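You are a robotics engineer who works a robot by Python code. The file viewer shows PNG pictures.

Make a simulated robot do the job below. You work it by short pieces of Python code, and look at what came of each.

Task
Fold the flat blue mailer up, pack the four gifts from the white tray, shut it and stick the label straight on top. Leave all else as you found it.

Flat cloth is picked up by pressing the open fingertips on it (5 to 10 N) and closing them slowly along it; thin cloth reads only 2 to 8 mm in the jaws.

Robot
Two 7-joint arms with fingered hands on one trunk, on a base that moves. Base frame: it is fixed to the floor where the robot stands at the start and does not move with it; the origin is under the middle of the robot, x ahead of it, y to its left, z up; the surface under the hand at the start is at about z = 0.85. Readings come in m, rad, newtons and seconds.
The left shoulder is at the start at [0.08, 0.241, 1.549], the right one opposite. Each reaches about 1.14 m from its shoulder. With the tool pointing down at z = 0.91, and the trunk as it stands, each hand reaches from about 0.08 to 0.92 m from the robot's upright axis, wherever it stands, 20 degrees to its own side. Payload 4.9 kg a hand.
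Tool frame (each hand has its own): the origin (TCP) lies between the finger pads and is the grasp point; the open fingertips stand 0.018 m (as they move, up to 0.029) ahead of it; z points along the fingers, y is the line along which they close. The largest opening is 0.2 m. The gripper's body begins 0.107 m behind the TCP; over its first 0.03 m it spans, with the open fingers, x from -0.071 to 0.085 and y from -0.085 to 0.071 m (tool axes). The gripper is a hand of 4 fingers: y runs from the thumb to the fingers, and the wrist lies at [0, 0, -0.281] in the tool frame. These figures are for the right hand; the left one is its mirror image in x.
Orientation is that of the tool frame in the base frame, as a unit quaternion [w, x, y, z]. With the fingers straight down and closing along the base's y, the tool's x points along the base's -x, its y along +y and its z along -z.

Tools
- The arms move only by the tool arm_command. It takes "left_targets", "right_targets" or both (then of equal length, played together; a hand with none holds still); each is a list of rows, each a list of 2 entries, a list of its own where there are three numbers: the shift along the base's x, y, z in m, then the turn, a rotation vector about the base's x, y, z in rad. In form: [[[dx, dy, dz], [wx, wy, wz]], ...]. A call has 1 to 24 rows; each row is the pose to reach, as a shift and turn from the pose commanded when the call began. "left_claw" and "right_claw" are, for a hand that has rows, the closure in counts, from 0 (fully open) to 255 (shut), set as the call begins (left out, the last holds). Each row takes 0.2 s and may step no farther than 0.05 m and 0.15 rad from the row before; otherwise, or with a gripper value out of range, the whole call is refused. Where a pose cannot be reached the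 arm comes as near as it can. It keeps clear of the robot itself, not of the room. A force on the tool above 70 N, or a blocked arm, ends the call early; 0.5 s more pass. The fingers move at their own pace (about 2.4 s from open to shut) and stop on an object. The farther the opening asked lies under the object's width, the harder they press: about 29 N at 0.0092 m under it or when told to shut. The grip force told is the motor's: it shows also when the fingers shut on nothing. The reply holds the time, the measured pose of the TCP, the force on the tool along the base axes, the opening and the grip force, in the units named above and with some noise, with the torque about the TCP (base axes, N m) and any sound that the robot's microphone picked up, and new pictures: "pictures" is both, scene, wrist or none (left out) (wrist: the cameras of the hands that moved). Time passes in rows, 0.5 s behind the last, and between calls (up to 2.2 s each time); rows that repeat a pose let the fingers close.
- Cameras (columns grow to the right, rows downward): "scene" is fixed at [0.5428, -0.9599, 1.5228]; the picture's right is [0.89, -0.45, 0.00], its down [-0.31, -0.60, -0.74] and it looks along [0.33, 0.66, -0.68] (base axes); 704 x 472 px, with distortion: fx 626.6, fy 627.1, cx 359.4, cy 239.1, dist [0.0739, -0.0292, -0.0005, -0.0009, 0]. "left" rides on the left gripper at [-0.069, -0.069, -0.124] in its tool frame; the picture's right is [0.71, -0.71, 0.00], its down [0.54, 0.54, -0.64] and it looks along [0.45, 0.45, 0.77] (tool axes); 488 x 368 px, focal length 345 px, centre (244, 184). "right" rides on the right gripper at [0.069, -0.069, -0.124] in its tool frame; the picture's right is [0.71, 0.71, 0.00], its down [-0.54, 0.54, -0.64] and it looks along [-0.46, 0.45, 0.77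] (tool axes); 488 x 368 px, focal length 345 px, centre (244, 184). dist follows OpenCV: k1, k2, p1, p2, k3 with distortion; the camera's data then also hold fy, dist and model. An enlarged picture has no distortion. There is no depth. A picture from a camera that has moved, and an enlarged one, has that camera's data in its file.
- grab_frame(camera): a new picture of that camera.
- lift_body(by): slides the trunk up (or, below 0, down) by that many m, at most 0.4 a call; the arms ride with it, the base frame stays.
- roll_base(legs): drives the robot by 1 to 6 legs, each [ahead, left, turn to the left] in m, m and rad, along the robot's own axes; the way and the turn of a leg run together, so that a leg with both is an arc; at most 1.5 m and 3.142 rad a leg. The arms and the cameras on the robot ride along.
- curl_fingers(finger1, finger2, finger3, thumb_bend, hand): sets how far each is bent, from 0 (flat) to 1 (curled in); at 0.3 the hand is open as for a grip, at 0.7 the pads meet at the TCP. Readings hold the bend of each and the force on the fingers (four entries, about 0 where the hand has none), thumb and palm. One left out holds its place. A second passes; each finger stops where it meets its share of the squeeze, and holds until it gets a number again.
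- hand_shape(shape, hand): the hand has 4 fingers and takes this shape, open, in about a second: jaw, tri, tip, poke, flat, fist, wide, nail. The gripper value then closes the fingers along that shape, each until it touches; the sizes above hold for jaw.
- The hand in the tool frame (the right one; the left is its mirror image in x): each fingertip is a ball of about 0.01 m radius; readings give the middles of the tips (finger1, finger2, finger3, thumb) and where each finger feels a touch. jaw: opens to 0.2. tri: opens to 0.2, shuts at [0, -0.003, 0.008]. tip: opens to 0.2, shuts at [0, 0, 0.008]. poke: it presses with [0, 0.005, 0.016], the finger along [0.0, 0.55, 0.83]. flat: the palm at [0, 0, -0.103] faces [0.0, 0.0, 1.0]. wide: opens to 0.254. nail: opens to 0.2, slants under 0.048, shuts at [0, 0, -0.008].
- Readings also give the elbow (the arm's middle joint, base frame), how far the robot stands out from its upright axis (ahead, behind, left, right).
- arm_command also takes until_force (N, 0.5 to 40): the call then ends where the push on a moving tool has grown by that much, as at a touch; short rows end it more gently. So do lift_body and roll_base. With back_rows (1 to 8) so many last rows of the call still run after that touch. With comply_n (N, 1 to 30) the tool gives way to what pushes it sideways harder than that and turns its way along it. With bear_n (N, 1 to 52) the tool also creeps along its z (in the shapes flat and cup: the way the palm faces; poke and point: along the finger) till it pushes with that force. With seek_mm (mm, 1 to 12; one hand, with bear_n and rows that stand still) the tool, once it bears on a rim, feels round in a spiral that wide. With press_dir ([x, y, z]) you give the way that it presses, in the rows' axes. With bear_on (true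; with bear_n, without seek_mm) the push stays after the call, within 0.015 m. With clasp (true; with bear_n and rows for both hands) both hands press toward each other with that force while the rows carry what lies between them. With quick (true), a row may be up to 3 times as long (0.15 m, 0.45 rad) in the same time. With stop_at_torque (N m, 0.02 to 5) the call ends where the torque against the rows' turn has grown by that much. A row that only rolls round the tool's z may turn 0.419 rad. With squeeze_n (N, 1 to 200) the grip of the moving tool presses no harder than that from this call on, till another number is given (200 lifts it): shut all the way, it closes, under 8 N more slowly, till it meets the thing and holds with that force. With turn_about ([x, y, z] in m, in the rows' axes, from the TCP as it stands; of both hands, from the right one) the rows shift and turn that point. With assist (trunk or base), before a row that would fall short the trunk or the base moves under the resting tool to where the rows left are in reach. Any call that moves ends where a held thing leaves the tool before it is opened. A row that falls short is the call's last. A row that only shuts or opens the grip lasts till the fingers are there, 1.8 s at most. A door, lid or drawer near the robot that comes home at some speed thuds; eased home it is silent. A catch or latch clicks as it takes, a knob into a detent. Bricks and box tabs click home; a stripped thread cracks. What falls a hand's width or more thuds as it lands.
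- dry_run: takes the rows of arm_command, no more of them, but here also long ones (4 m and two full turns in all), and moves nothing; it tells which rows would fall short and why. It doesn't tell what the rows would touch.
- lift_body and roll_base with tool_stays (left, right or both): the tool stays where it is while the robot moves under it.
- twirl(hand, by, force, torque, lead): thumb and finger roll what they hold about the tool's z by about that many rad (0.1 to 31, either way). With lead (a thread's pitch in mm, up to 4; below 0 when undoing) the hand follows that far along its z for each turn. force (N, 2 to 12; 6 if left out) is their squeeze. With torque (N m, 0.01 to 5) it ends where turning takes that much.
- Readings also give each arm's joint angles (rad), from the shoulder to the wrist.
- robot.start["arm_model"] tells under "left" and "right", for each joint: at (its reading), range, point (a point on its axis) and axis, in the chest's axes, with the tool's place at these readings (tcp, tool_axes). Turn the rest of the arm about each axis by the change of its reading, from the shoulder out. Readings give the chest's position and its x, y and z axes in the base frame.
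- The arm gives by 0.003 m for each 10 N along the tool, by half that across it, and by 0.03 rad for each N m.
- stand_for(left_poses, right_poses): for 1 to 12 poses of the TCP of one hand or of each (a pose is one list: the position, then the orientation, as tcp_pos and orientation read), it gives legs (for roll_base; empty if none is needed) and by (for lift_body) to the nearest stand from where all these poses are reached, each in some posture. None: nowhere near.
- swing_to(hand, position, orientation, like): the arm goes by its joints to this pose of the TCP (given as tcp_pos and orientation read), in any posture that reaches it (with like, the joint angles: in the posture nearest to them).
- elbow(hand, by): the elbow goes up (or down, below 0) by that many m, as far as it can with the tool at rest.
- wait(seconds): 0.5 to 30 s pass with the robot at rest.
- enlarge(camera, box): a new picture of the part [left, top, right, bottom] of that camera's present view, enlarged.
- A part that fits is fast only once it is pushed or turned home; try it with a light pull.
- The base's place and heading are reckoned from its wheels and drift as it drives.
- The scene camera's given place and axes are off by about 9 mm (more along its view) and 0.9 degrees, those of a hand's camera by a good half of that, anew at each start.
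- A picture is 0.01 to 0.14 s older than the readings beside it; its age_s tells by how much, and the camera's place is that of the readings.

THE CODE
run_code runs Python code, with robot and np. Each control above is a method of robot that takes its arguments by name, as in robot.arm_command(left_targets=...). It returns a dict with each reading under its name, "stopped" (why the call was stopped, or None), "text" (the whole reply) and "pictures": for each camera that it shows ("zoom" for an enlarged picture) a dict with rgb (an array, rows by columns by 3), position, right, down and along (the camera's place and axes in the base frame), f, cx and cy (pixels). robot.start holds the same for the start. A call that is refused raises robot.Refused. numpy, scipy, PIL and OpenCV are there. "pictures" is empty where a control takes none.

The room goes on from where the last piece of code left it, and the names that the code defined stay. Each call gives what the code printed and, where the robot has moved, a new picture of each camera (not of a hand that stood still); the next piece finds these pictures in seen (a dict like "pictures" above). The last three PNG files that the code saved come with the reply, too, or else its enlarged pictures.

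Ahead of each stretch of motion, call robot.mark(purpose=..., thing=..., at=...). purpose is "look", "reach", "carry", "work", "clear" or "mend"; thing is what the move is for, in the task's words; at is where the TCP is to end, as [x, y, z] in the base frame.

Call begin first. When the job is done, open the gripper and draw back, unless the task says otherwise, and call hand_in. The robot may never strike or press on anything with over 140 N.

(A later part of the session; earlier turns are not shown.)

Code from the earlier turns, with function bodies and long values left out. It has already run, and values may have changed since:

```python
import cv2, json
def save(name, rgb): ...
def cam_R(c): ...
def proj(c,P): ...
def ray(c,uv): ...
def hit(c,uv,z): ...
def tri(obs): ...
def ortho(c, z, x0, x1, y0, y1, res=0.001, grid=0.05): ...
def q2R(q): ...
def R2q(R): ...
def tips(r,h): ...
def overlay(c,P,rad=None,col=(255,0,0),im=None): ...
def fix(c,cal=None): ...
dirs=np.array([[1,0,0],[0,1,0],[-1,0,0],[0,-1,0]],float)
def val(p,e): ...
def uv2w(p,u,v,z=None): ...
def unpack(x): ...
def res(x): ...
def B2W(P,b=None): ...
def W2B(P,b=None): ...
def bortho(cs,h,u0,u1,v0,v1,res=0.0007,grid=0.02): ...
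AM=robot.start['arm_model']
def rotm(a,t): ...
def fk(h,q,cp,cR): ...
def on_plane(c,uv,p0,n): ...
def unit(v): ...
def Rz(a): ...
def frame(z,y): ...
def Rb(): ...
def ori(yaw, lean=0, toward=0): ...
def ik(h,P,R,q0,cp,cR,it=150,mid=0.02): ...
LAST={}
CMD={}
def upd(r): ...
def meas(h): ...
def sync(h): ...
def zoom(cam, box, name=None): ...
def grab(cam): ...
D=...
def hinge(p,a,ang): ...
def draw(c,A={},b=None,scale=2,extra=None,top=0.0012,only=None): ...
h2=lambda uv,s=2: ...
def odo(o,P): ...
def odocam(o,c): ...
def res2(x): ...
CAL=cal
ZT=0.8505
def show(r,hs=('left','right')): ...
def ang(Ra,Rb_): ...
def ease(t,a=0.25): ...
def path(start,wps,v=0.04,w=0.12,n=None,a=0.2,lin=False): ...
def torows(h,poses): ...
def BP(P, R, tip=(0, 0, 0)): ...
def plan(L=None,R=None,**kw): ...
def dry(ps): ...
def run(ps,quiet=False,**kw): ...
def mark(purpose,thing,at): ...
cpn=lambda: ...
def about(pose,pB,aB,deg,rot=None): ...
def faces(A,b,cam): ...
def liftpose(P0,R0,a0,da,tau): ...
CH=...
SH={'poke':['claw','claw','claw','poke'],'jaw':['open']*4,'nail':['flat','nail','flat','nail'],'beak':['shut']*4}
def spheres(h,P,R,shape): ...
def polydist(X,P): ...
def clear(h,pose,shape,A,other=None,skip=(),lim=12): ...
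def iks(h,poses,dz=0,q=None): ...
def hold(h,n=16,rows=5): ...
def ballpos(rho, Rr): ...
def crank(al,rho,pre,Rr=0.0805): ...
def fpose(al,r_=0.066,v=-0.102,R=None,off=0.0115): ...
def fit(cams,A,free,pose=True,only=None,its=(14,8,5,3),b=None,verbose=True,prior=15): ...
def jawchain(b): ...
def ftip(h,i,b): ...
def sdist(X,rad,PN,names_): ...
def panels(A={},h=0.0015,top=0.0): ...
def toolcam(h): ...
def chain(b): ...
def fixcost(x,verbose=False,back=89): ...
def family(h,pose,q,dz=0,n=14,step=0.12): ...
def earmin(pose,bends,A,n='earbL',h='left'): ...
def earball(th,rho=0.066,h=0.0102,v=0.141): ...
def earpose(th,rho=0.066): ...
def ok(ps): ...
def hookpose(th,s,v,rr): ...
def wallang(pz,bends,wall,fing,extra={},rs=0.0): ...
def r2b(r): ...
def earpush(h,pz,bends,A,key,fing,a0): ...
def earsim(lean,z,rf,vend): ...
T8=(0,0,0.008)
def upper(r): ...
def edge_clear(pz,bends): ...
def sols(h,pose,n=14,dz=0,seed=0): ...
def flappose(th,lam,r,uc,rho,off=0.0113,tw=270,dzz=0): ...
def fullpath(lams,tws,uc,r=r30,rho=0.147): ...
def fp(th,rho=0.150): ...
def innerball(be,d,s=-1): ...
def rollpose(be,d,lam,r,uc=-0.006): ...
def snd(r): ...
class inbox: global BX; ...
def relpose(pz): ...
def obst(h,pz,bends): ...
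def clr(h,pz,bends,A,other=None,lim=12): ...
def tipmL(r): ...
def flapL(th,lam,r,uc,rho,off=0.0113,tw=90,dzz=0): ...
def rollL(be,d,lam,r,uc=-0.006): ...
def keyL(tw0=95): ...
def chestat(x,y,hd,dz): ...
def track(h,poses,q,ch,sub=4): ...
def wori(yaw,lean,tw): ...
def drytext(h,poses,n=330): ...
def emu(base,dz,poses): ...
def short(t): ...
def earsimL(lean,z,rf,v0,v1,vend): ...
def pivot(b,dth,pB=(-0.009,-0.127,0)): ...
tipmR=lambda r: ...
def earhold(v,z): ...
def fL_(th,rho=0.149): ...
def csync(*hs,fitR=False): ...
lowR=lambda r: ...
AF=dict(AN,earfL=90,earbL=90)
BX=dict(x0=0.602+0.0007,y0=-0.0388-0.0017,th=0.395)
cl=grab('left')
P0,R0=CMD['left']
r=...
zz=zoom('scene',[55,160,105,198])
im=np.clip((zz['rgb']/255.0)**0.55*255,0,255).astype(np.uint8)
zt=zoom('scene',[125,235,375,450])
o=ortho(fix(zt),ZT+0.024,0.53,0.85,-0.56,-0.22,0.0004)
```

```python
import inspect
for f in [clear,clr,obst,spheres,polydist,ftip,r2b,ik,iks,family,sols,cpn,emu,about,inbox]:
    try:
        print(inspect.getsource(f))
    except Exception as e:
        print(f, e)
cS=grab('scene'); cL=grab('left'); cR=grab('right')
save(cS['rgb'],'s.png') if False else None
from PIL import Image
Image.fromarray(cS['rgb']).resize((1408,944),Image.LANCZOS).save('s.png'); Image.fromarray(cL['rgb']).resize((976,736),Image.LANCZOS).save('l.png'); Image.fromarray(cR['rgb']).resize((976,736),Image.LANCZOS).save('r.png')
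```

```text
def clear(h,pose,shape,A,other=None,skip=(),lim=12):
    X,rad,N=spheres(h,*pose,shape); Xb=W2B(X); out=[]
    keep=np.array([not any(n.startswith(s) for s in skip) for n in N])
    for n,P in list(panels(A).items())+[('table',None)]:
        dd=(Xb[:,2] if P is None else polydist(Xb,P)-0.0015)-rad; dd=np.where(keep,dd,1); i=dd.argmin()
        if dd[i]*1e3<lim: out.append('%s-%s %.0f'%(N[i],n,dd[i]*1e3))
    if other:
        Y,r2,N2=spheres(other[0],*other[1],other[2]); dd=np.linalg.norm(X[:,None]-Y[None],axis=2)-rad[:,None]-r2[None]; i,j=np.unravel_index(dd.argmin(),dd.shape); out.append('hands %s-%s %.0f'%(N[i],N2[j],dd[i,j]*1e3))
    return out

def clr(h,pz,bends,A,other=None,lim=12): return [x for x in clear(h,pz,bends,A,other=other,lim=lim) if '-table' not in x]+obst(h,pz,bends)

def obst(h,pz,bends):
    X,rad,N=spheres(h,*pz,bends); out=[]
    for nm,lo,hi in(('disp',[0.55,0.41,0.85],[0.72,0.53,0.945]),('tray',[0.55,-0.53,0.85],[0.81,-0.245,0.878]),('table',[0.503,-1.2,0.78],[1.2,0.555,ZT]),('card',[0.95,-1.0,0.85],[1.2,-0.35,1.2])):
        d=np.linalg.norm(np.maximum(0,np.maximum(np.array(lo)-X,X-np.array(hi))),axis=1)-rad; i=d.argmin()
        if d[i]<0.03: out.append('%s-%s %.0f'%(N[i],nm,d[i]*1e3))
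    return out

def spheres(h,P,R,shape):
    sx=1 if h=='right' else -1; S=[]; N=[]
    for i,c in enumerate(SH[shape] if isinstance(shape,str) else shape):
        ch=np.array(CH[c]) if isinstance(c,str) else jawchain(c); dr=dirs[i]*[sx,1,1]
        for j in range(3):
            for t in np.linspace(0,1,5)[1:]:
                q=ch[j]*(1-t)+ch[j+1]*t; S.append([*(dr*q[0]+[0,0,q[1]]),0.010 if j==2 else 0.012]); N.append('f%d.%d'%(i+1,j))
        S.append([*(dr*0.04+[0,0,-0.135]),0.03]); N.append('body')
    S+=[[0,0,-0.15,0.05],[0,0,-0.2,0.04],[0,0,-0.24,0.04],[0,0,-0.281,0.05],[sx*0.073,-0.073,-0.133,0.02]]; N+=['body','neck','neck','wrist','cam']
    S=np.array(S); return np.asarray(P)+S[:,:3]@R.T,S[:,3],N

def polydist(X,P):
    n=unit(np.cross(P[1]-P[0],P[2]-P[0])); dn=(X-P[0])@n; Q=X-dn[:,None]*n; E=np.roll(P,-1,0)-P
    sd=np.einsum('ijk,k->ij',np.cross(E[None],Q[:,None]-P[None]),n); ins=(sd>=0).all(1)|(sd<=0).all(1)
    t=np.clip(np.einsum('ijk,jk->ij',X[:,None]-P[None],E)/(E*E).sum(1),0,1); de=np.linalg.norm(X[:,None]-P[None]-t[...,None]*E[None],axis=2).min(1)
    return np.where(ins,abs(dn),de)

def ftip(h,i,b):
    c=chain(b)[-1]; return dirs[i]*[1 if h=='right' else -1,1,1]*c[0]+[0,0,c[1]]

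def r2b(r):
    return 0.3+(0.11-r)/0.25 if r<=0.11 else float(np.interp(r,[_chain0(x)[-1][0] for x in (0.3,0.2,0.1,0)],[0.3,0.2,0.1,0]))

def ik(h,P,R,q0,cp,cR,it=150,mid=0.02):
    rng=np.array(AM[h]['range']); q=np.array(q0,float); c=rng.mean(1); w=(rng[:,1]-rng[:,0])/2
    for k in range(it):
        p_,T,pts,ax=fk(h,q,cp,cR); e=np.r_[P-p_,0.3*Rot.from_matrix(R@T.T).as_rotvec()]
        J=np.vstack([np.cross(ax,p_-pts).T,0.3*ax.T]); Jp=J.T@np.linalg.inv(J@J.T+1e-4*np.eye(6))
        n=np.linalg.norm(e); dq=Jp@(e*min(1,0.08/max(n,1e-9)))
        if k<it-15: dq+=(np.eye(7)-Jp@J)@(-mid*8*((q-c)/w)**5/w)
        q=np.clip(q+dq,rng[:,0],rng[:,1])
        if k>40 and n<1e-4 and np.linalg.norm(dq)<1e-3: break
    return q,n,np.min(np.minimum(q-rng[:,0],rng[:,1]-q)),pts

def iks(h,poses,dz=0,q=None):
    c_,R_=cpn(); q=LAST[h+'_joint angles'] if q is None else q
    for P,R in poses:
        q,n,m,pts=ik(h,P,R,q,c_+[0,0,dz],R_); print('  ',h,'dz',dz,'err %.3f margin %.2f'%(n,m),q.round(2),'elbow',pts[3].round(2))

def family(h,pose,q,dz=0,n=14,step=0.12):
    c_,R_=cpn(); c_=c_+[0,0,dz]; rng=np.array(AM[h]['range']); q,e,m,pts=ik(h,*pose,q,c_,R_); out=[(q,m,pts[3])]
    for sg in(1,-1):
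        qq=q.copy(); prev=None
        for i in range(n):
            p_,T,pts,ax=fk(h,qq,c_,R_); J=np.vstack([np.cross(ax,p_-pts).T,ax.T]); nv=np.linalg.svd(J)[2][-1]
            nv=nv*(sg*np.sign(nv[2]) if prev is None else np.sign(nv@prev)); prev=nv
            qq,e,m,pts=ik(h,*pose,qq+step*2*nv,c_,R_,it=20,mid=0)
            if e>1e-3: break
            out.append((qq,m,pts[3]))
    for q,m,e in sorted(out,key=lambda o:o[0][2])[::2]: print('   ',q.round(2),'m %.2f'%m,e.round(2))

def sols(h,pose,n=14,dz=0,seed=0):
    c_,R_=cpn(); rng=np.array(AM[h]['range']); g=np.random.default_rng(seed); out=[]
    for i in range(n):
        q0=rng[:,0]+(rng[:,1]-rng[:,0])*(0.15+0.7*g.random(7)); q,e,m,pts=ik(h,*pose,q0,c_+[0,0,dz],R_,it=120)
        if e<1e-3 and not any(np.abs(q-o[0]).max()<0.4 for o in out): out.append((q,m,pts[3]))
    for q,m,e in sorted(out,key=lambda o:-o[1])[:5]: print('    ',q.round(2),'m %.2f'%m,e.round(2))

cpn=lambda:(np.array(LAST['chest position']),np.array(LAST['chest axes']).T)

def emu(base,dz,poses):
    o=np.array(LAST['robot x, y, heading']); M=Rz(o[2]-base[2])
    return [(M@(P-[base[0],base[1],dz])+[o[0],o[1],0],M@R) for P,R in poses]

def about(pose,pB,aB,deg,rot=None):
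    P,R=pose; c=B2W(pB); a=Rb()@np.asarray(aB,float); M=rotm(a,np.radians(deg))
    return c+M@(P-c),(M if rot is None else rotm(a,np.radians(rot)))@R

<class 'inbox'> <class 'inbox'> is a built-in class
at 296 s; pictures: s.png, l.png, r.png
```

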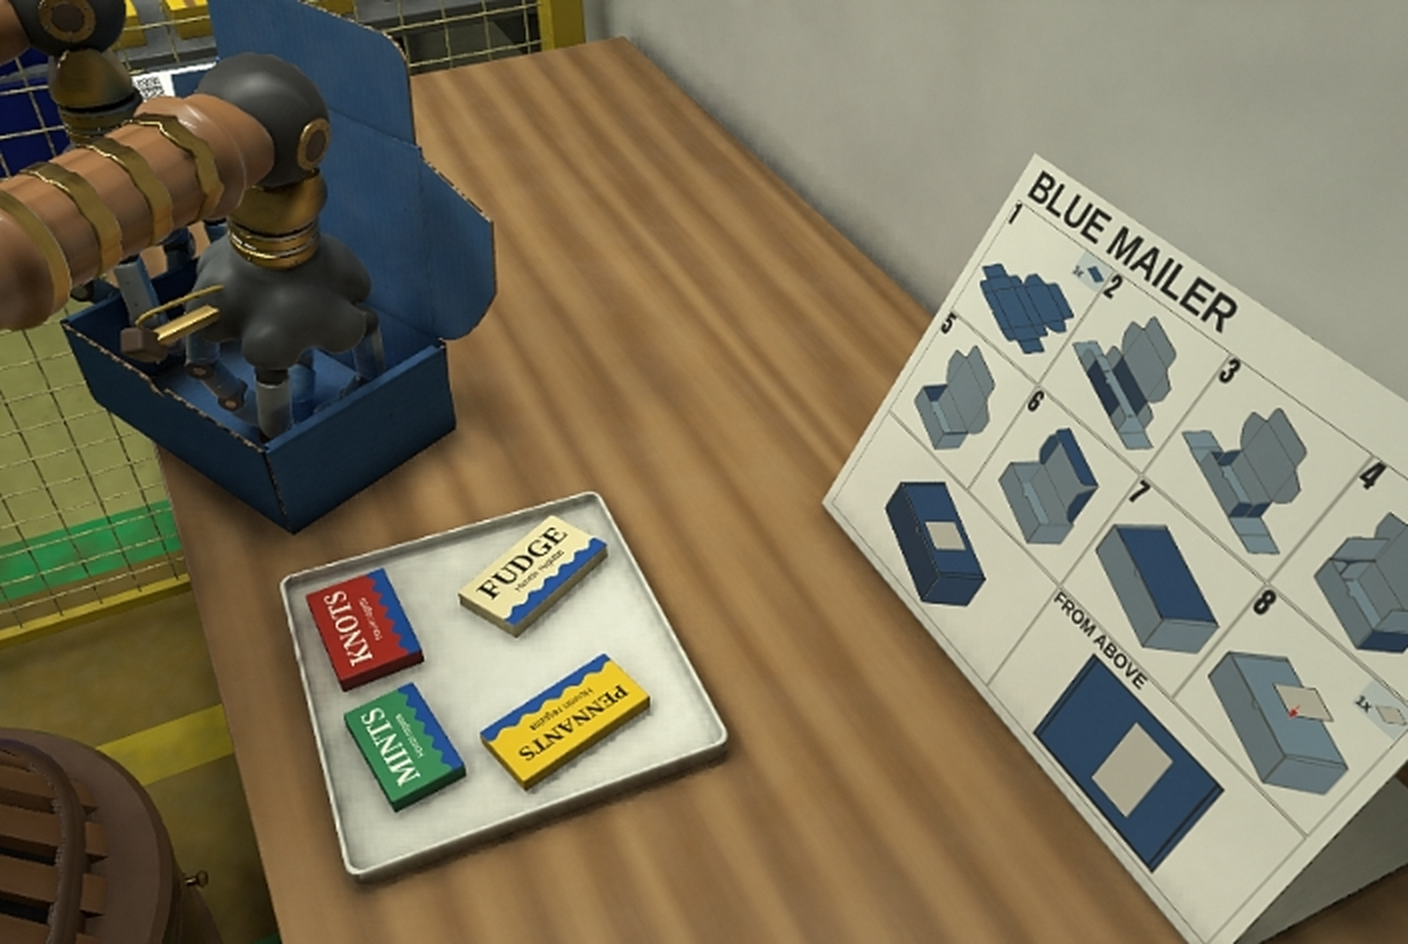

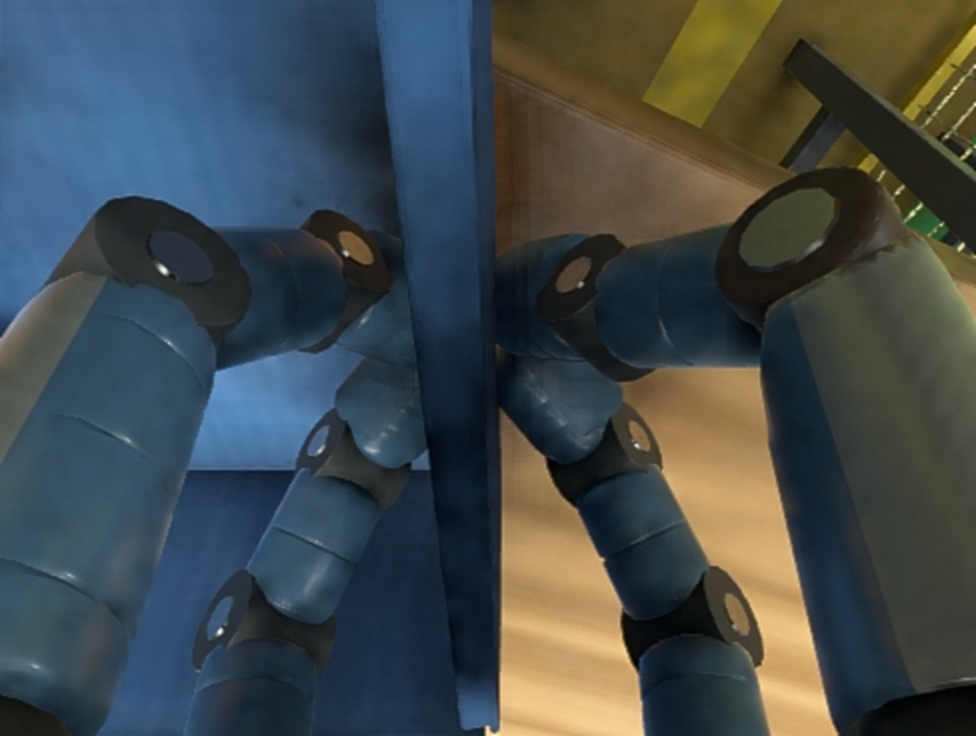

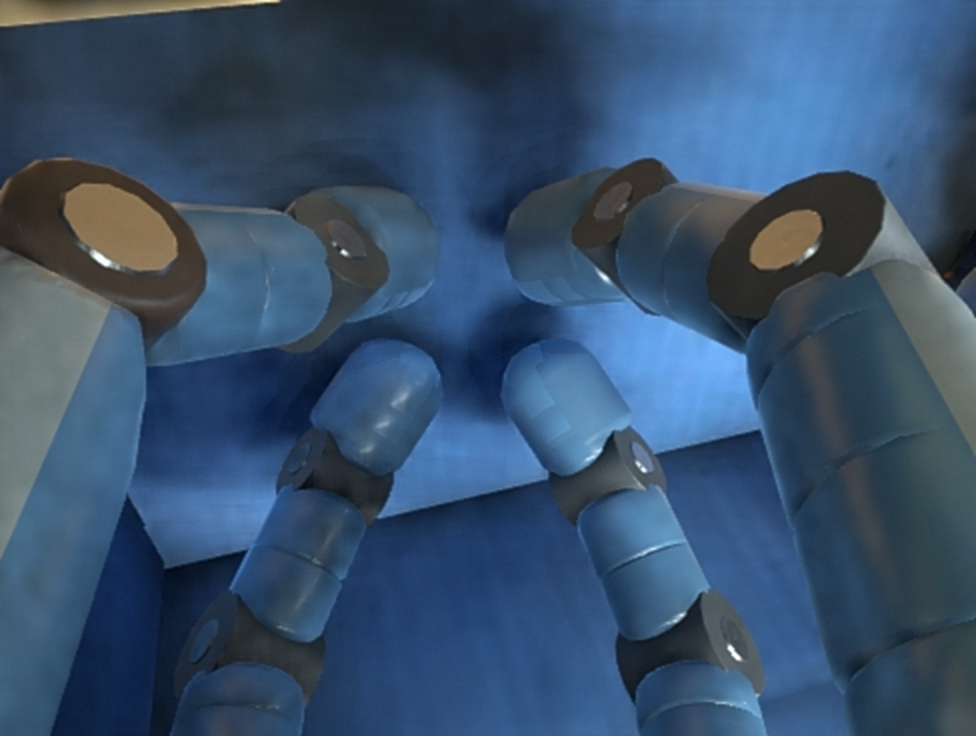

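```python
z1=zoom('scene',[420,100,704,330],'z1.png'); z2=zoom('scene',[130,235,380,450],'z2.png'); z3=zoom('scene',[490,240,704,450],'z3.png')
print(SH); print(CH); print(dirs)
for b in (0.3,0.4,0.5,0.55,0.6,0.65,0.7): print(b, np.round(np.array(chain(b))*1000,0).tolist())
```

```text
{'poke': ['claw', 'claw', 'claw', 'poke'], 'jaw': ['open', 'open', 'open', 'open'], 'nail': ['flat', 'nail', 'flat', 'nail'], 'beak': ['shut', 'shut', 'shut', 'shut']}
{'claw': [(0.056, -0.1085), (0.094, -0.062), (0.061, -0.034), (0.034, -0.038)], 'poke': [(0.055, -0.112), (0.036, -0.052), (0.016, -0.017), (-0.001, 0.008)], 'open': [(0.055, -0.112), (0.0935, -0.0605), (0.1067, -0.0215), (0.11, 0.008)], 'flat': [(0.055, -0.112), (0.098, -0.064), (0.125, -0.034), (0.145, -0.012)], 'nail': [(0.055, -0.112), (0.085, -0.052), (0.06, -0.014), (0.031, -0.009)], 'shut': [(0.055, -0.112), (0.057, -0.047), (0.032, -0.013), (0.01, 0.008)]}
[[ 1.  0.  0.]
 [ 0.  1.  0.]
 [-1.  0.  0.]
 [ 0. -1.  0.]]
0.3 [[56.0, -108.0], [91.0, -60.0], [107.0, -22.0], [110.0, 8.0]]
0.4 [[56.0, -108.0], [95.0, -63.0], [89.0, -22.0], [85.0, 8.0]]
0.5 [[56.0, -108.0], [88.0, -58.0], [71.0, -20.0], [60.0, 8.0]]
0.55 [[56.0, -108.0], [82.0, -54.0], [62.0, -18.0], [47.0, 8.0]]
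0.6 [[56.0, -108.0], [74.0, -51.0], [53.0, -16.0], [35.0, 8.0]]
0.65 [[56.0, -108.0], [64.0, -49.0], [44.0, -13.0], [22.0, 8.0]]
0.7 [[56.0, -108.0], [48.0, -49.0], [34.0, -10.0], [10.0, 8.0]]
at 296 s; pictures: z1.png, z2.png, z3.png
```

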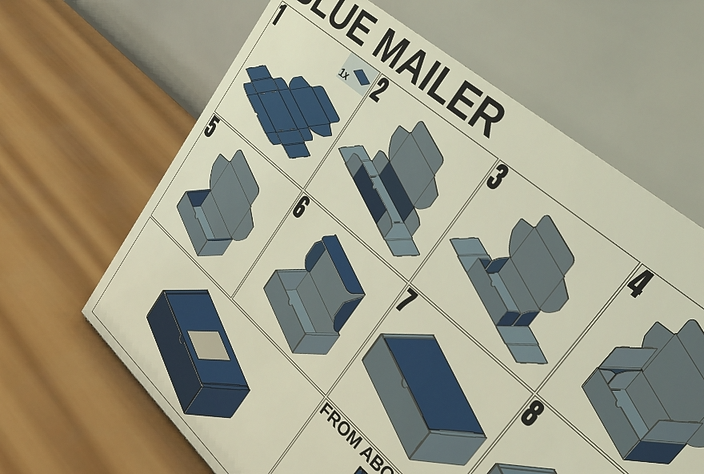

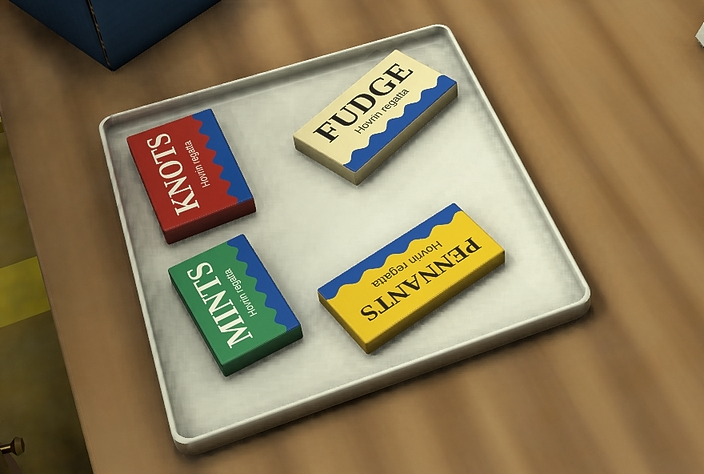

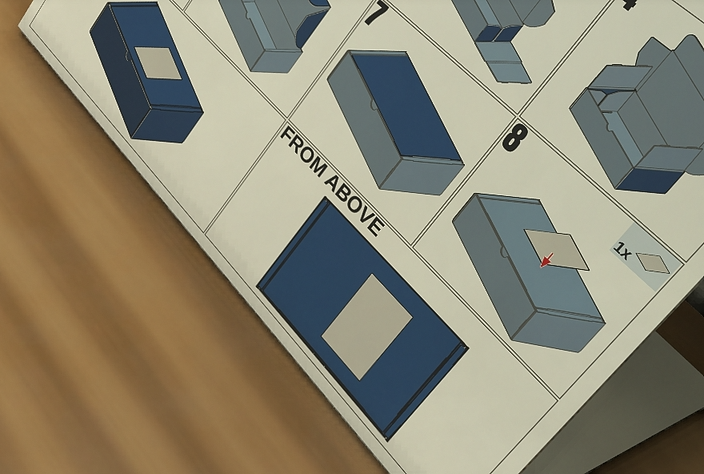

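```python
AF=dict(front=88,back=86.5,outR=90,rollR=180,outL=90,rollL=180,earfR=90,earbR=90,earfL=90,earbL=90,lid=-2)
def lidframe(A):
    tb=np.radians(A['back']); th=np.radians(A['back']+A['lid'])
    Hh=np.array([D['W2']+D['H']*np.cos(tb),0,0.0015+D['H']*np.sin(tb)])
    return Hh,np.array([np.cos(th),0,np.sin(th)]),np.array([-np.sin(th),0,np.cos(th)])
VH=np.array([0,1.,0])
def toolfrom(h,w,camdir):
    # tool z = -w, the camera side of the hand along camdir (box frame)
    z=-unit(w); c=unit(camdir-z*(camdir@z)); s=np.cross(z,c)
    y=(-c+s)/np.sqrt(2) if h=='right' else (-c-s)/np.sqrt(2)
    R=frame(z,y); cam=R@np.array([1 if h=='right' else -1,-1,0])/np.sqrt(2); assert cam@c>0.99,(cam,c)
    return R
def flappose(h,A,phi,beta,rho=0.118,l=0.06,cam='out',lead=0):
    sg=1 if h=='left' else -1; Hh,rh,dh=lidframe(A); p=np.radians(phi); b=np.radians(beta); p2=np.radians(phi+lead)
    e=sg*VH*np.cos(p)+dh*np.sin(p); P=Hh+rho*rh+sg*D['vl']*VH+l*e
    e=sg*VH*np.cos(p2)+dh*np.sin(p2); n=-sg*VH*np.sin(p2)+dh*np.cos(p2); w=np.cos(b)*rh+np.sin(b)*e
    cd={'out':-n,'in':n,'up':np.sin(b)*rh-np.cos(b)*e,'down':-np.sin(b)*rh+np.cos(b)*e}[cam]
    return BP(P,toolfrom(h,w,cd),T8)
def tuckpose(h,A,psi,v=0,l=0.058,lead=0,side=0,cam='in'):
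    Hh,rh,dh=lidframe(A); p=np.radians(psi); p2=np.radians(psi+lead); s=np.radians(side)
    P=Hh+D['Lid']*rh+v*VH+l*(rh*np.cos(p)+dh*np.sin(p)); e=rh*np.cos(p2)+dh*np.sin(p2); n=-rh*np.sin(p2)+dh*np.cos(p2)
    w=np.cos(s)*e+np.sin(s)*VH
    cd={'out':-n,'in':n,'left':np.cross(w,n) if np.cross(w,n)[1]>0 else -np.cross(w,n),'right':np.cross(w,n) if np.cross(w,n)[1]<0 else -np.cross(w,n)}[cam]
    return BP(P,toolfrom(h,w,cd),T8)
print(AM['left']['range'],AM['right']['range']); print(LAST['left_joint angles'],LAST['right_joint angles'],LAST['chest position'])
bT=dict(x0=0.67,y0=-0.015,th=-0.1)
with inbox(bT):
    for h in('left','right'):
        for cam in('out','up','in'):
            print(h,cam)
            for A_,phi,beta in((AF,0,50),(dict(AF,lid=10),90,45),(dict(AF,lid=45),92,38)):
                print('  phi',phi,'lid',A_['lid']); sols(h,flappose(h,A_,phi,beta,cam=cam),n=8)
```

```text
[[-1.8675, 1.8675], [-1.15192, 2.16421], [-2.56563, 2.56563], [0.03491, 2.56563], [-2.86234, 2.86234], [-2.00713, 2.00713], [-3.00197, 3.00197]] [[-1.8675, 1.8675], [-1.15192, 2.16421], [-2.56563, 2.56563], [0.03491, 2.56563], [-2.86234, 2.86234], [-2.00713, 2.00713], [-3.00197, 3.00197]]
[1.159, -0.401, -1.063, 1.899, -0.326, -1.679, -0.372] [0.648, 0.663, -1.625, 1.499, 0.915, -1.395, -0.482] [0.0727, 0.0329, 1.5713]
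left out
  phi 0 lid -2
     [ 1.05  1.27 -1.98  1.33 -0.78  0.98 -0.78] m 0.58 [0.5  0.55 1.42]
     [ 1.07  0.74 -1.25  1.33 -1.58  1.51 -0.56] m 0.50 [0.42 0.47 1.25]
     [-0.19  1.42  2.2   1.33  1.88  1.75 -1.91] m 0.25 [0.61 0.12 1.48]
     [-0.22  1.38  2.15  1.33 -1.2  -1.8   1.25] m 0.21 [0.6  0.11 1.47]
     [ 0.79  0.51 -0.63  1.33 -1.95  1.8  -0.62] m 0.21 [0.41 0.37 1.2 ]
  phi 90 lid 10
     [ 0.19 -0.34 -0.32  2.2  -0.28 -1.   -2.15] m 0.37 [0.08 0.24 1.14]
     [-0.92 -0.38  0.51  2.2   2.82  1.12  1.43] m 0.04 [0.16 0.38 1.14]
  phi 92 lid 45
     [-0.02 -0.53 -0.19  1.87 -1.76 -0.33 -0.61] m 0.62 [0.   0.29 1.17]
     [ 0.63 -0.65 -0.43  1.87 -0.88  0.14 -1.74] m 0.50 [-0.02  0.14  1.19]
     [-0.78 -0.53  0.16  1.87  1.69  0.73  2.51] m 0.50 [0.09 0.42 1.16]
left up
  phi 0 lid -2
     [ 1.12  0.99 -1.63  1.33  1.91 -1.23  0.97] m 0.75 [0.45 0.53 1.33]
     [ 1.09  0.77 -1.3   1.33 -1.53  1.47 -2.13] m 0.54 [0.43 0.48 1.26]
     [ 0.91  0.57 -0.85  1.33 -1.84  1.72 -2.16] m 0.29 [0.41 0.4  1.21]
     [ 0.77  0.5  -0.6   1.33  1.18 -1.81  0.95] m 0.20 [0.41 0.37 1.2 ]
  phi 90 lid 10
     [ 1.03  1.11 -2.32  2.2  -0.17 -1.41 -2.18] m 0.24 [0.48 0.52 1.35]
     [-0.93 -0.38  0.51  2.2   2.82  1.12 -0.14] m 0.04 [0.16 0.38 1.14]
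  phi 92 lid 45
     [-0.84 -0.53  0.18  1.87  1.7   0.76  0.94] m 0.62 [0.1  0.42 1.17]
     [ 0.1  -0.55 -0.24  1.87 -1.85 -0.26 -2.13] m 0.61 [-0.    0.27  1.17]
     [ 0.97 -0.76 -0.48  1.87 -1.45  0.38 -2.91] m 0.09 [0.   0.04 1.22]
left in
  phi 0 lid -2
     [ 0.99  1.38 -2.14  1.33 -0.54  0.89  2.22] m 0.43 [0.52 0.54 1.47]
     [ 0.98  0.62 -1.    1.33  1.4  -1.65 -0.57] m 0.36 [0.41 0.43 1.22]
     [ 0.9   0.56 -0.82  1.33 -1.85  1.73  2.55] m 0.28 [0.41 0.4  1.21]
     [-0.19  1.42  2.2   1.33 -1.26 -1.75 -1.91] m 0.25 [0.61 0.12 1.48]
  phi 90 lid 10
     [-0.61 -0.33  0.28  2.2  -0.32 -1.08  1.3 ] m 0.37 [0.13 0.34 1.14]
     [ 0.93 -0.54 -0.78  2.2  -0.17 -0.91  0.53] m 0.37 [0.06 0.1  1.17]
     [-1.41  1.2   2.36  2.2   0.19 -0.92 -0.69] m 0.21 [ 0.21 -0.15  1.38]
     [-1.17  1.4   2.48  2.2  -2.86  1.    2.06] m 0.00 [ 0.31 -0.17  1.47]
  phi 92 lid 45
     [ 0.39 -0.6  -0.36  1.87  0.61  0.11  0.02] m 0.56 [-0.02  0.2   1.18]
     [-0.19 -0.52 -0.12  1.87 -1.66 -0.42  2.5 ] m 0.50 [0.02 0.32 1.16]
     [ 0.9  -0.74 -0.48  1.87  1.76 -0.33 -1.37] m 0.41 [-0.    0.06  1.22]
     [ 0.43 -0.6  -0.37  1.87 -2.74 -0.1  -2.94] m 0.07 [-0.02  0.19  1.18]
right out
  phi 0 lid -2
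     [ 0.71  1.25 -1.93  1.18 -0.75  1.   -0.79] m 0.63 [ 0.39 -0.52  1.42]
     [ 0.69  0.78 -1.16  1.18 -1.57  1.46 -0.57] m 0.54 [ 0.33 -0.45  1.27]
     [ 0.38  0.58 -0.46  1.18 -2.01  1.76 -0.64] m 0.25 [ 0.34 -0.35  1.22]
     [-0.1   0.56  0.35  1.18  0.69 -1.98  2.33] m 0.03 [ 0.37 -0.26  1.22]
  phi 90 lid 10
     [ 0.35 -0.25 -0.7   2.08 -0.34 -1.01 -2.15] m 0.48 [ 0.05 -0.15  1.13]
     [-0.98 -0.2   0.42  2.09  2.8   1.11  1.31] m 0.06 [ 0.07 -0.27  1.13]
     [ 1.24  0.5  -2.12  2.08  2.85  1.25  1.76] m 0.01 [ 0.16 -0.41  1.17]
  phi 92 lid 45
     [-0.03 -0.43 -0.36  1.79 -1.68 -0.31 -0.74] m 0.72 [-0.05 -0.18  1.15]
     [-0.87 -0.39  0.12  1.79  1.71  0.67  2.41] m 0.59 [-0.   -0.3   1.14]
     [ 0.61 -0.61 -0.61  1.79 -0.95  0.11 -1.74] m 0.54 [-0.04 -0.04  1.18]
     [ 1.16  0.62 -2.52  1.79  2.03  1.24  2.63] m 0.04 [ 0.17 -0.44  1.19]
right up
  phi 0 lid -2
     [ 0.75  0.99 -1.53  1.18  1.91 -1.24  0.96] m 0.77 [ 0.35 -0.5   1.33]
     [ 0.68  0.76 -1.1   1.18 -1.61  1.49 -2.14] m 0.52 [ 0.33 -0.44  1.26]
     [ 0.54  0.64 -0.76  1.18  1.31 -1.65  0.97] m 0.36 [ 0.33 -0.39  1.23]
     [ 0.5   0.62 -0.67  1.18 -1.89  1.68 -2.18] m 0.32 [ 0.33 -0.38  1.23]
  phi 90 lid 10
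     [ 0.74  1.05 -2.19  2.08 -0.11 -1.39 -2.25] m 0.38 [ 0.35 -0.5   1.33]
     [-0.96 -0.2   0.4   2.09  2.8   1.11 -0.27] m 0.06 [ 0.07 -0.26  1.13]
     [ 1.21  0.52 -2.11  2.08  2.86  1.26  0.22] m 0.01 [ 0.17 -0.41  1.17]
  phi 92 lid 45
     [-0.9  -0.39  0.14  1.79  1.72  0.68  0.84] m 0.76 [ 0.   -0.31  1.14]
     [ 0.25 -0.49 -0.5   1.79 -1.94 -0.17 -2.16] m 0.66 [-0.05 -0.12  1.16]
     [ 0.98  0.7  -2.5   1.79 -1.02 -1.37 -2.01] m 0.06 [ 0.22 -0.45  1.21]
     [ 1.05  0.66 -2.51  1.79  2.08  1.31  1.09] m 0.06 [ 0.2  -0.45  1.2 ]
     [ 0.88 -0.73 -0.64  1.79 -1.47  0.33 -2.95] m 0.05 [-0.01  0.04  1.22]
right in
  phi 0 lid -2
     [ 0.75  0.93 -1.43  1.18  1.81 -1.3  -0.59] m 0.71 [ 0.34 -0.49  1.31]
     [ 0.56  0.65 -0.81  1.18 -1.81  1.63  2.55] m 0.38 [ 0.33 -0.4   1.23]
     [-0.42  1.37  2.14  1.18 -1.16 -1.75 -1.75] m 0.26 [ 0.53 -0.16  1.46]
  phi 90 lid 10
     [-0.96 -0.2   0.4   2.08 -0.34 -1.11  1.31] m 0.48 [ 0.07 -0.26  1.13]
     [ 0.95 -0.52 -1.03  2.08 -0.27 -0.9   0.56] m 0.48 [ 0.05 -0.02  1.17]
     [-1.51  1.28  2.31  2.08  0.14 -0.82 -0.78] m 0.26 [0.23 0.18 1.42]
     [ 1.19  0.54 -2.11  2.08  2.86  1.26 -1.33] m 0.00 [ 0.17 -0.42  1.18]
  phi 92 lid 45
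     [-0.08 -0.42 -0.34  1.79 -1.66 -0.33  2.4 ] m 0.61 [-0.05 -0.19  1.15]
     [ 0.44 -0.55 -0.57  1.79  0.45  0.08  0.08] m 0.61 [-0.05 -0.08  1.17]
     [ 0.83 -0.7  -0.64  1.79  1.72 -0.28 -1.4 ] m 0.45 [-0.02  0.02  1.21]
     [ 1.08  0.65 -2.51  1.79  2.07  1.29 -0.49] m 0.05 [ 0.19 -0.45  1.2 ]
     [ 0.45 -0.55 -0.57  1.79 -2.78 -0.07 -2.98] m 0.02 [-0.05 -0.08  1.17]
at 296 s; pictures: none, as the robot has not moved
```

```python
csync('left','right')
for h in('left','right'): print(h,'CMD-meas',((CMD[h][0]-meas(h)[0])*1e3).round(1),round(ang(CMD[h][1],meas(h)[1]),3),'B',(W2B(meas(h)[0])*1e3).round(1),LAST[h+'_force'])
def wori(az): 
    a=np.radians(az); return frame([0,0,-1],[np.cos(a),np.sin(a),0])
bT=dict(x0=0.675,y0=-0.015,th=-0.1)
PL,RL=relpose(meas('left')); RL0=ori(-45,0,90)
L1=(B2W(PL+[0,0,0.0045]),Rb()@RL0)
R1=BP([-0.004,-0.06,0.108],ori(45,0,270),T8)
ps1=plan(L=[L1],R=[BP([0,-0.05,0.05],ori(45,9,270),T8),R1],v=0.035)
ok(ps1)
for p in ps1['right']: print(clr('right',p,[0.64]*4,AF,lim=8))
print(np.round(CAL['scene'],4),np.round(CAL['right'],4),np.round(CAL['left'],4))
```

```text
left CMD-meas [ -2.   -0.4 -13.1] 0.013 B [  1.4 124.2  30.3] [-1.8, -1.1, 34.3]
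right CMD-meas [-1.1 -1.1 -6.6] 0.006 B [ -3.8 -37.3  24.5] [-0.2, 2.9, 21.1]
4 rows: ok
['f4.2-table 14']
[]
[]
[]
[ 0.0008 -0.0005  0.0069 -0.0209 -0.0087 -0.0066] [ 0.0019 -0.0005  0.0069  0.0049 -0.007  -0.0021] [ 0.002   0.002  -0.0012  0.0057 -0.0081  0.0016]
at 296 s; pictures: scene
```

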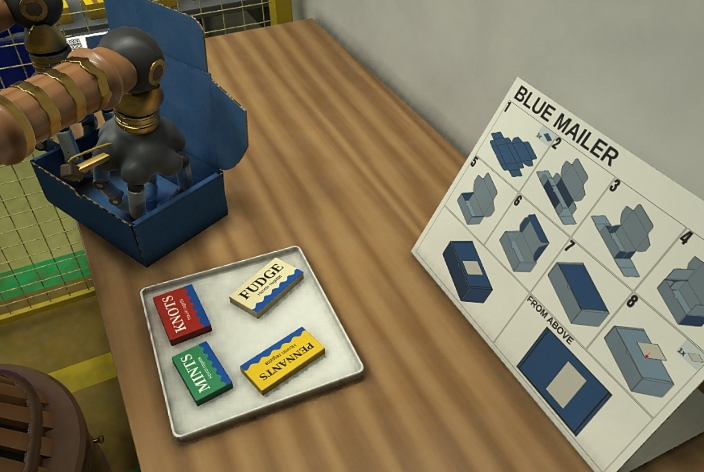

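```python
L1=(B2W(PL+[0,0,0.004]),Rb()@RL0)
ps1=plan(L=[L1],R=[BP([0,-0.05,0.05],ori(45,9,270),T8),R1],v=0.03)
mark('clear','mailer',R1[0])
r=run(ps1,pictures='none'); snd(r)
G={'FUDGE':dict(c=[0.721,-0.329],a=26,L=0.099,W=0.053),'PENNANTS':dict(c=[0.692,-0.461],a=13.5,L=0.099,W=0.048),'KNOTS':dict(c=[0.600,-0.323],a=90,L=0.086,W=0.055),'MINTS':dict(c=[0.595,-0.432],a=96,L=0.079,W=0.047)}
PLb,RLb=W2B(L1[0]),RL0
with inbox(bT): L2=(B2W(PLb),Rb()@RLb)
g=G['FUDGE']; R2=(np.array([g['c'][0]-0.012,g['c'][1],ZT+0.075]),wori(g['a']+45))
Rm=(np.array([0.645,-0.235,ZT+0.125]),wori(69))
pr=path(CMD['right'],[Rm,R2],v=0.035); n=len(pr); print(n)
pl=[CMD['left']]*2+path(CMD['left'],[L2],n=n-2)
ps2={'left':pl,'right':pr}; ok(ps2)
for a_,b_ in zip(pl,pr):
    M=a_[1]@RLb.T; th=np.arctan2(M[1,0],M[0,0]); o=a_[0]-Rz(th)@PLb
    with inbox(dict(x0=o[0],y0=o[1],th=th)): print(round(th,2),clr('right',b_,[0.5]*4,AF,other=('left',a_,[0.68]*4),lim=30))
```

```text
t 298.5 stopped None | sound: []
  left tcpB [  2.2 123.5  34.7] F_B [-0.5  0.9  0.4] w 0.042 bend [0.71, 0.72, 0.72, 0.63] ff [17.7, 16.0, 14.1, 0.1, 13.5, 0.0]
    tipsB [[-6.3, 112.0, 35.5], [8.9, 112.3, 35.1], [6.6, 135.9, 37.7], [-8.4, 134.6, 36.1]] q [1.16, -0.4, -1.08, 1.91, -0.35, -1.7, -0.35] elb [0.1396, 0.1104, 1.1528]
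  right tcpB [ -2.  -58.6 113.4] F_B [-0.6  0.8 -0.8] w 0.0316 bend [0.64, 0.64, 0.64, 0.64] ff [0.0, 0.0, 0.1, 0.1, 0.0, 0.1]
    tipsB [[-18.7, -41.8, 105.7], [15.3, -40.7, 105.2], [15.8, -76.2, 105.6], [-19.9, -77.5, 105.2]] q [0.61, 0.78, -1.65, 1.73, 0.78, -1.63, -0.25] elb [0.3528, -0.4136, 1.2509]
    left off by [ 0.8 -0.8  0.4] mm 0.008 rad
    right off by [ 2.   1.4 -2.6] mm 0.01 rad
sound: []
10
10 rows: ok
0.4 ['f2.0-lid 28', 'f4.2-earfR 22', 'f3.2-earbR 22', 'f3.0-dustR 28', 'f4.2-outR 22', 'f4.2-inR 18', 'hands f2.0-body 63']
0.4 ['f1.2-front 29', 'f4.2-earfR 23', 'f3.2-earbR 23', 'f3.2-outR 19', 'f3.2-inR 21', 'hands f2.0-body 86']
0.37 ['f1.2-front 26', 'hands f2.0-body 116']
0.3 ['f1.2-front 24', 'f1.2-earfR 25', 'f1.2-outR 24', 'f1.2-inR 22', 'hands f2.0-body 145']
0.22 ['f2.2-outR 24', 'f2.2-inR 27', 'hands f2.0-body 173']
0.15 ['hands f2.0-body 202']
0.07 ['hands f2.0-body 230']
-0.01 ['f2.0-dustR 25', 'hands f2.0-body 257']
-0.08 ['f2.0-dustR 21', 'hands f2.0-body 278']
-0.1 ['f2.0-dustR 25', 'hands f2.0-body 284', 'f1.2-tray 29']
at 299 s; pictures: scene, right, left
```

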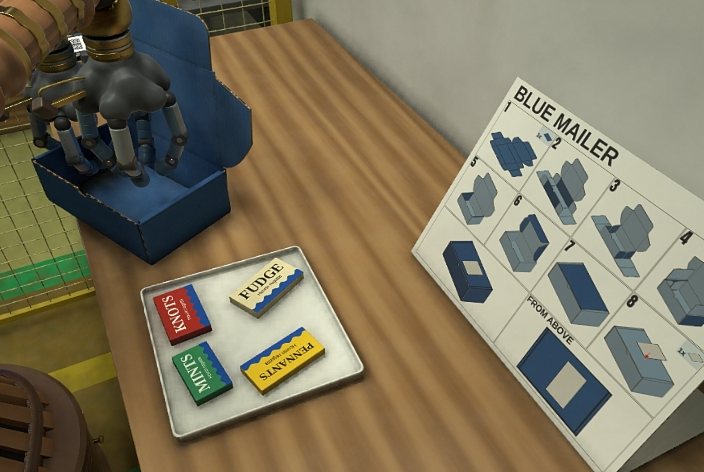

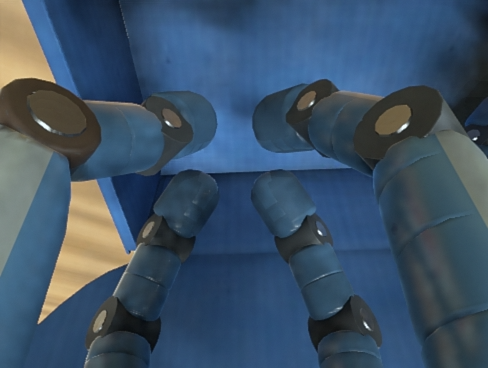

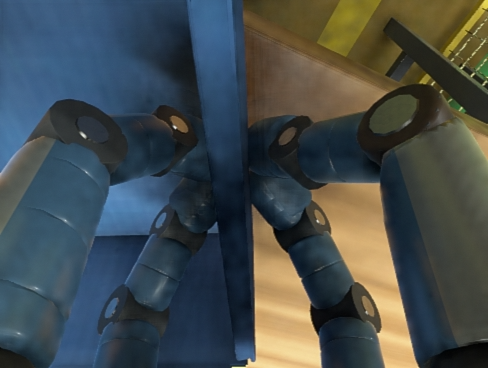

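```python
bT=dict(x0=0.675,y0=-0.008,th=-0.1)
with inbox(bT): L2=(B2W(PLb),Rb()@RLb); L3=(B2W(PLb-[0,0,0.003]),Rb()@RLb)
pr=path(CMD['right'],[Rm,R2],n=13)
pl=[CMD['left']]*1+path(CMD['left'],[L2],n=11)+[L3]
ps2={'left':pl,'right':pr}
if ok(ps2):
    mark('carry','mailer',L3[0])
    r=run(ps2,right_claw=147,pictures='both'); snd(r)
    BX.update(bT)
    cS=r['pictures']['scene']; cR=r['pictures']['right']; cL=r['pictures']['left']
    A_,b_=fit([cS,cL],AF,['lid','back','front'])
    save('a.png',draw(cS,A_,b_))
```

```text
13 rows: ok
t 302.8 stopped None | sound: []
  left tcpB [140.7 110.   31.7] F_B [ 0.4 -0.7  2.1] w 0.0416 bend [0.72, 0.72, 0.72, 0.63] ff [18.9, 16.4, 15.2, 0.1, 14.6, 0.0]
    tipsB [[128.9, 102.0, 33.3], [141.2, 97.0, 32.1], [150.5, 118.8, 34.7], [136.7, 124.9, 33.1]] q [0.98, 0.3, -1.31, 1.64, 0.3, -1.71, -0.33] elb [0.3295, 0.3246, 1.1475]
  right tcpB [ -12.2 -308.4   75.7] F_B [0.4 0.1 0.3] w 0.1075 bend [0.49, 0.49, 0.49, 0.48] ff [0.0, 0.0, 0.1, 0.1, 0.0, 0.0]
    tipsB [[-59.7, -266.8, 68.4], [29.1, -262.0, 68.5], [34.6, -350.7, 67.8], [-53.8, -356.2, 67.3]] q [0.79, 0.91, -1.62, 1.41, 0.92, -1.42, -0.76] elb [0.3322, -0.4882, 1.2942]
    left off by [ 1.2 -0.8  0.4] mm 0.012 rad
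    right off by [ 0.7 -1.3  0.7] mm 0.009 rad
sound: []
fit {'x0': 0.6801, 'y0': -0.007, 'th': -0.0535} {'lid': -8.6, 'back': 91.9, 'front': 90.7} n 197 med 0.87 mm
at 303 s; pictures: scene, right, left, a.png
```

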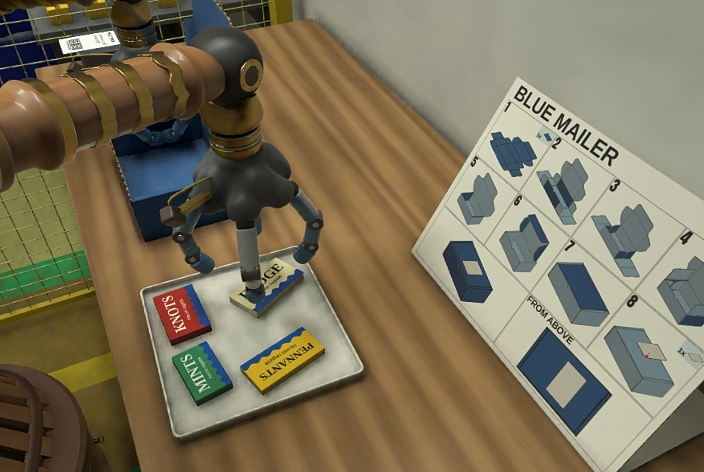

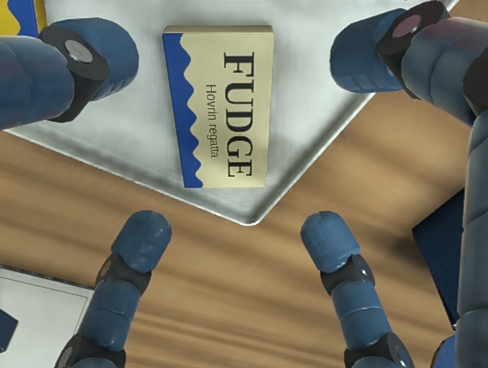

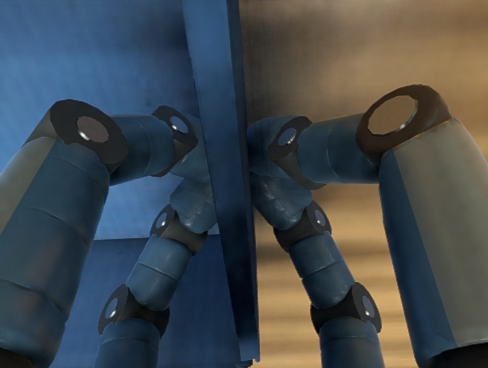

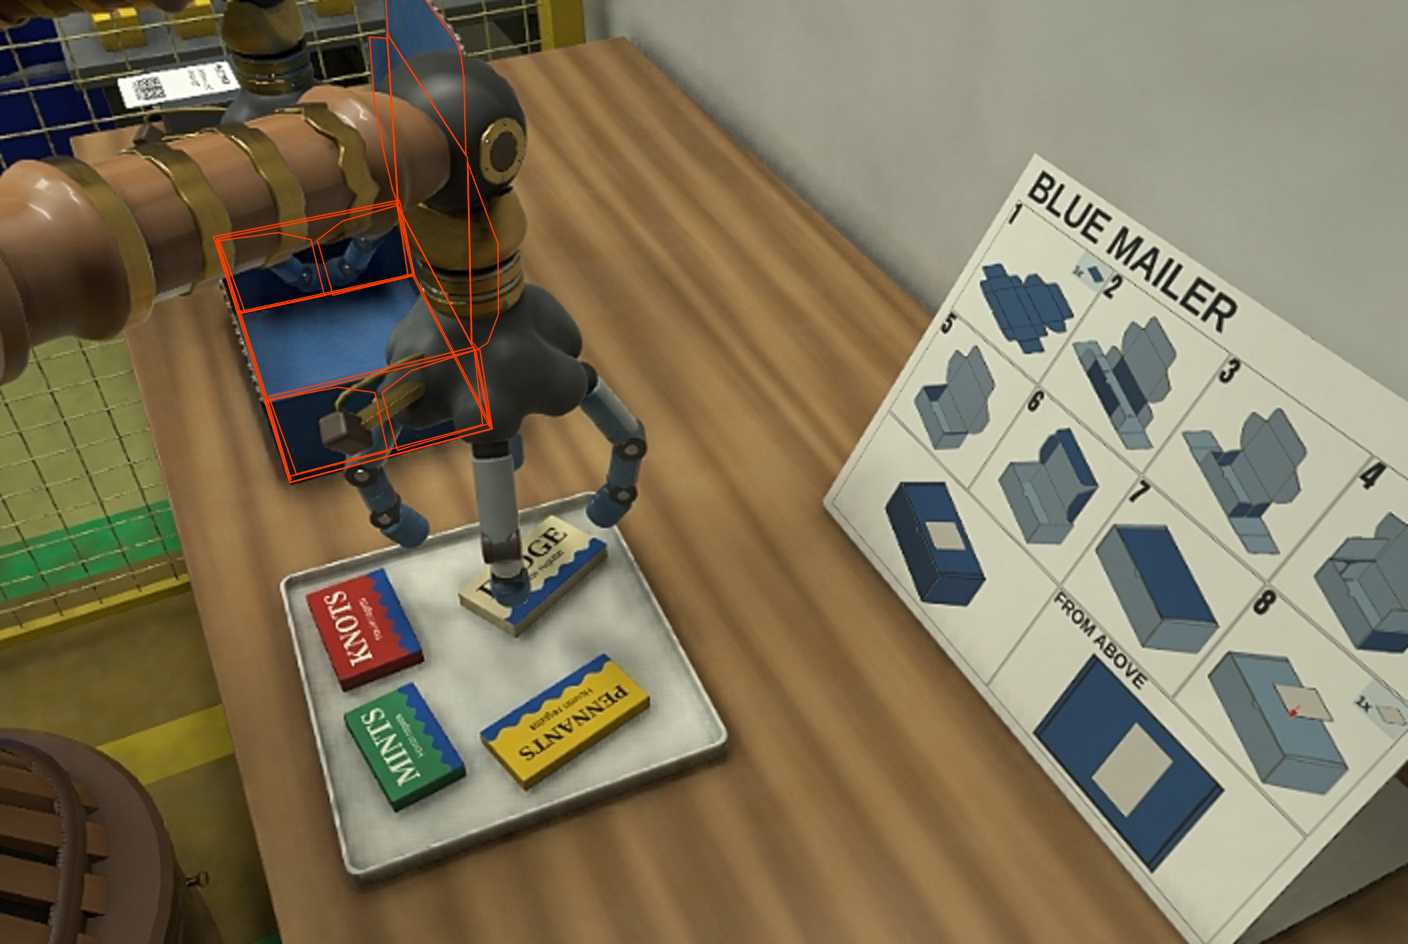

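```python
BX.update(x0=0.679,y0=-0.007,th=-0.058)
zR=zoom('right',[90,0,390,240],'a.png'); zK=zoom('scene',[132,275,252,365],'b.png'); zM=zoom('scene',[145,335,285,445],'c.png')
print(zR['rgb'].shape,zK['rgb'].shape,zM['rgb'].shape)
```

```text
(368, 488, 3) (474, 704, 3) (474, 704, 3)
at 303 s; pictures: a.png, b.png, c.png
```

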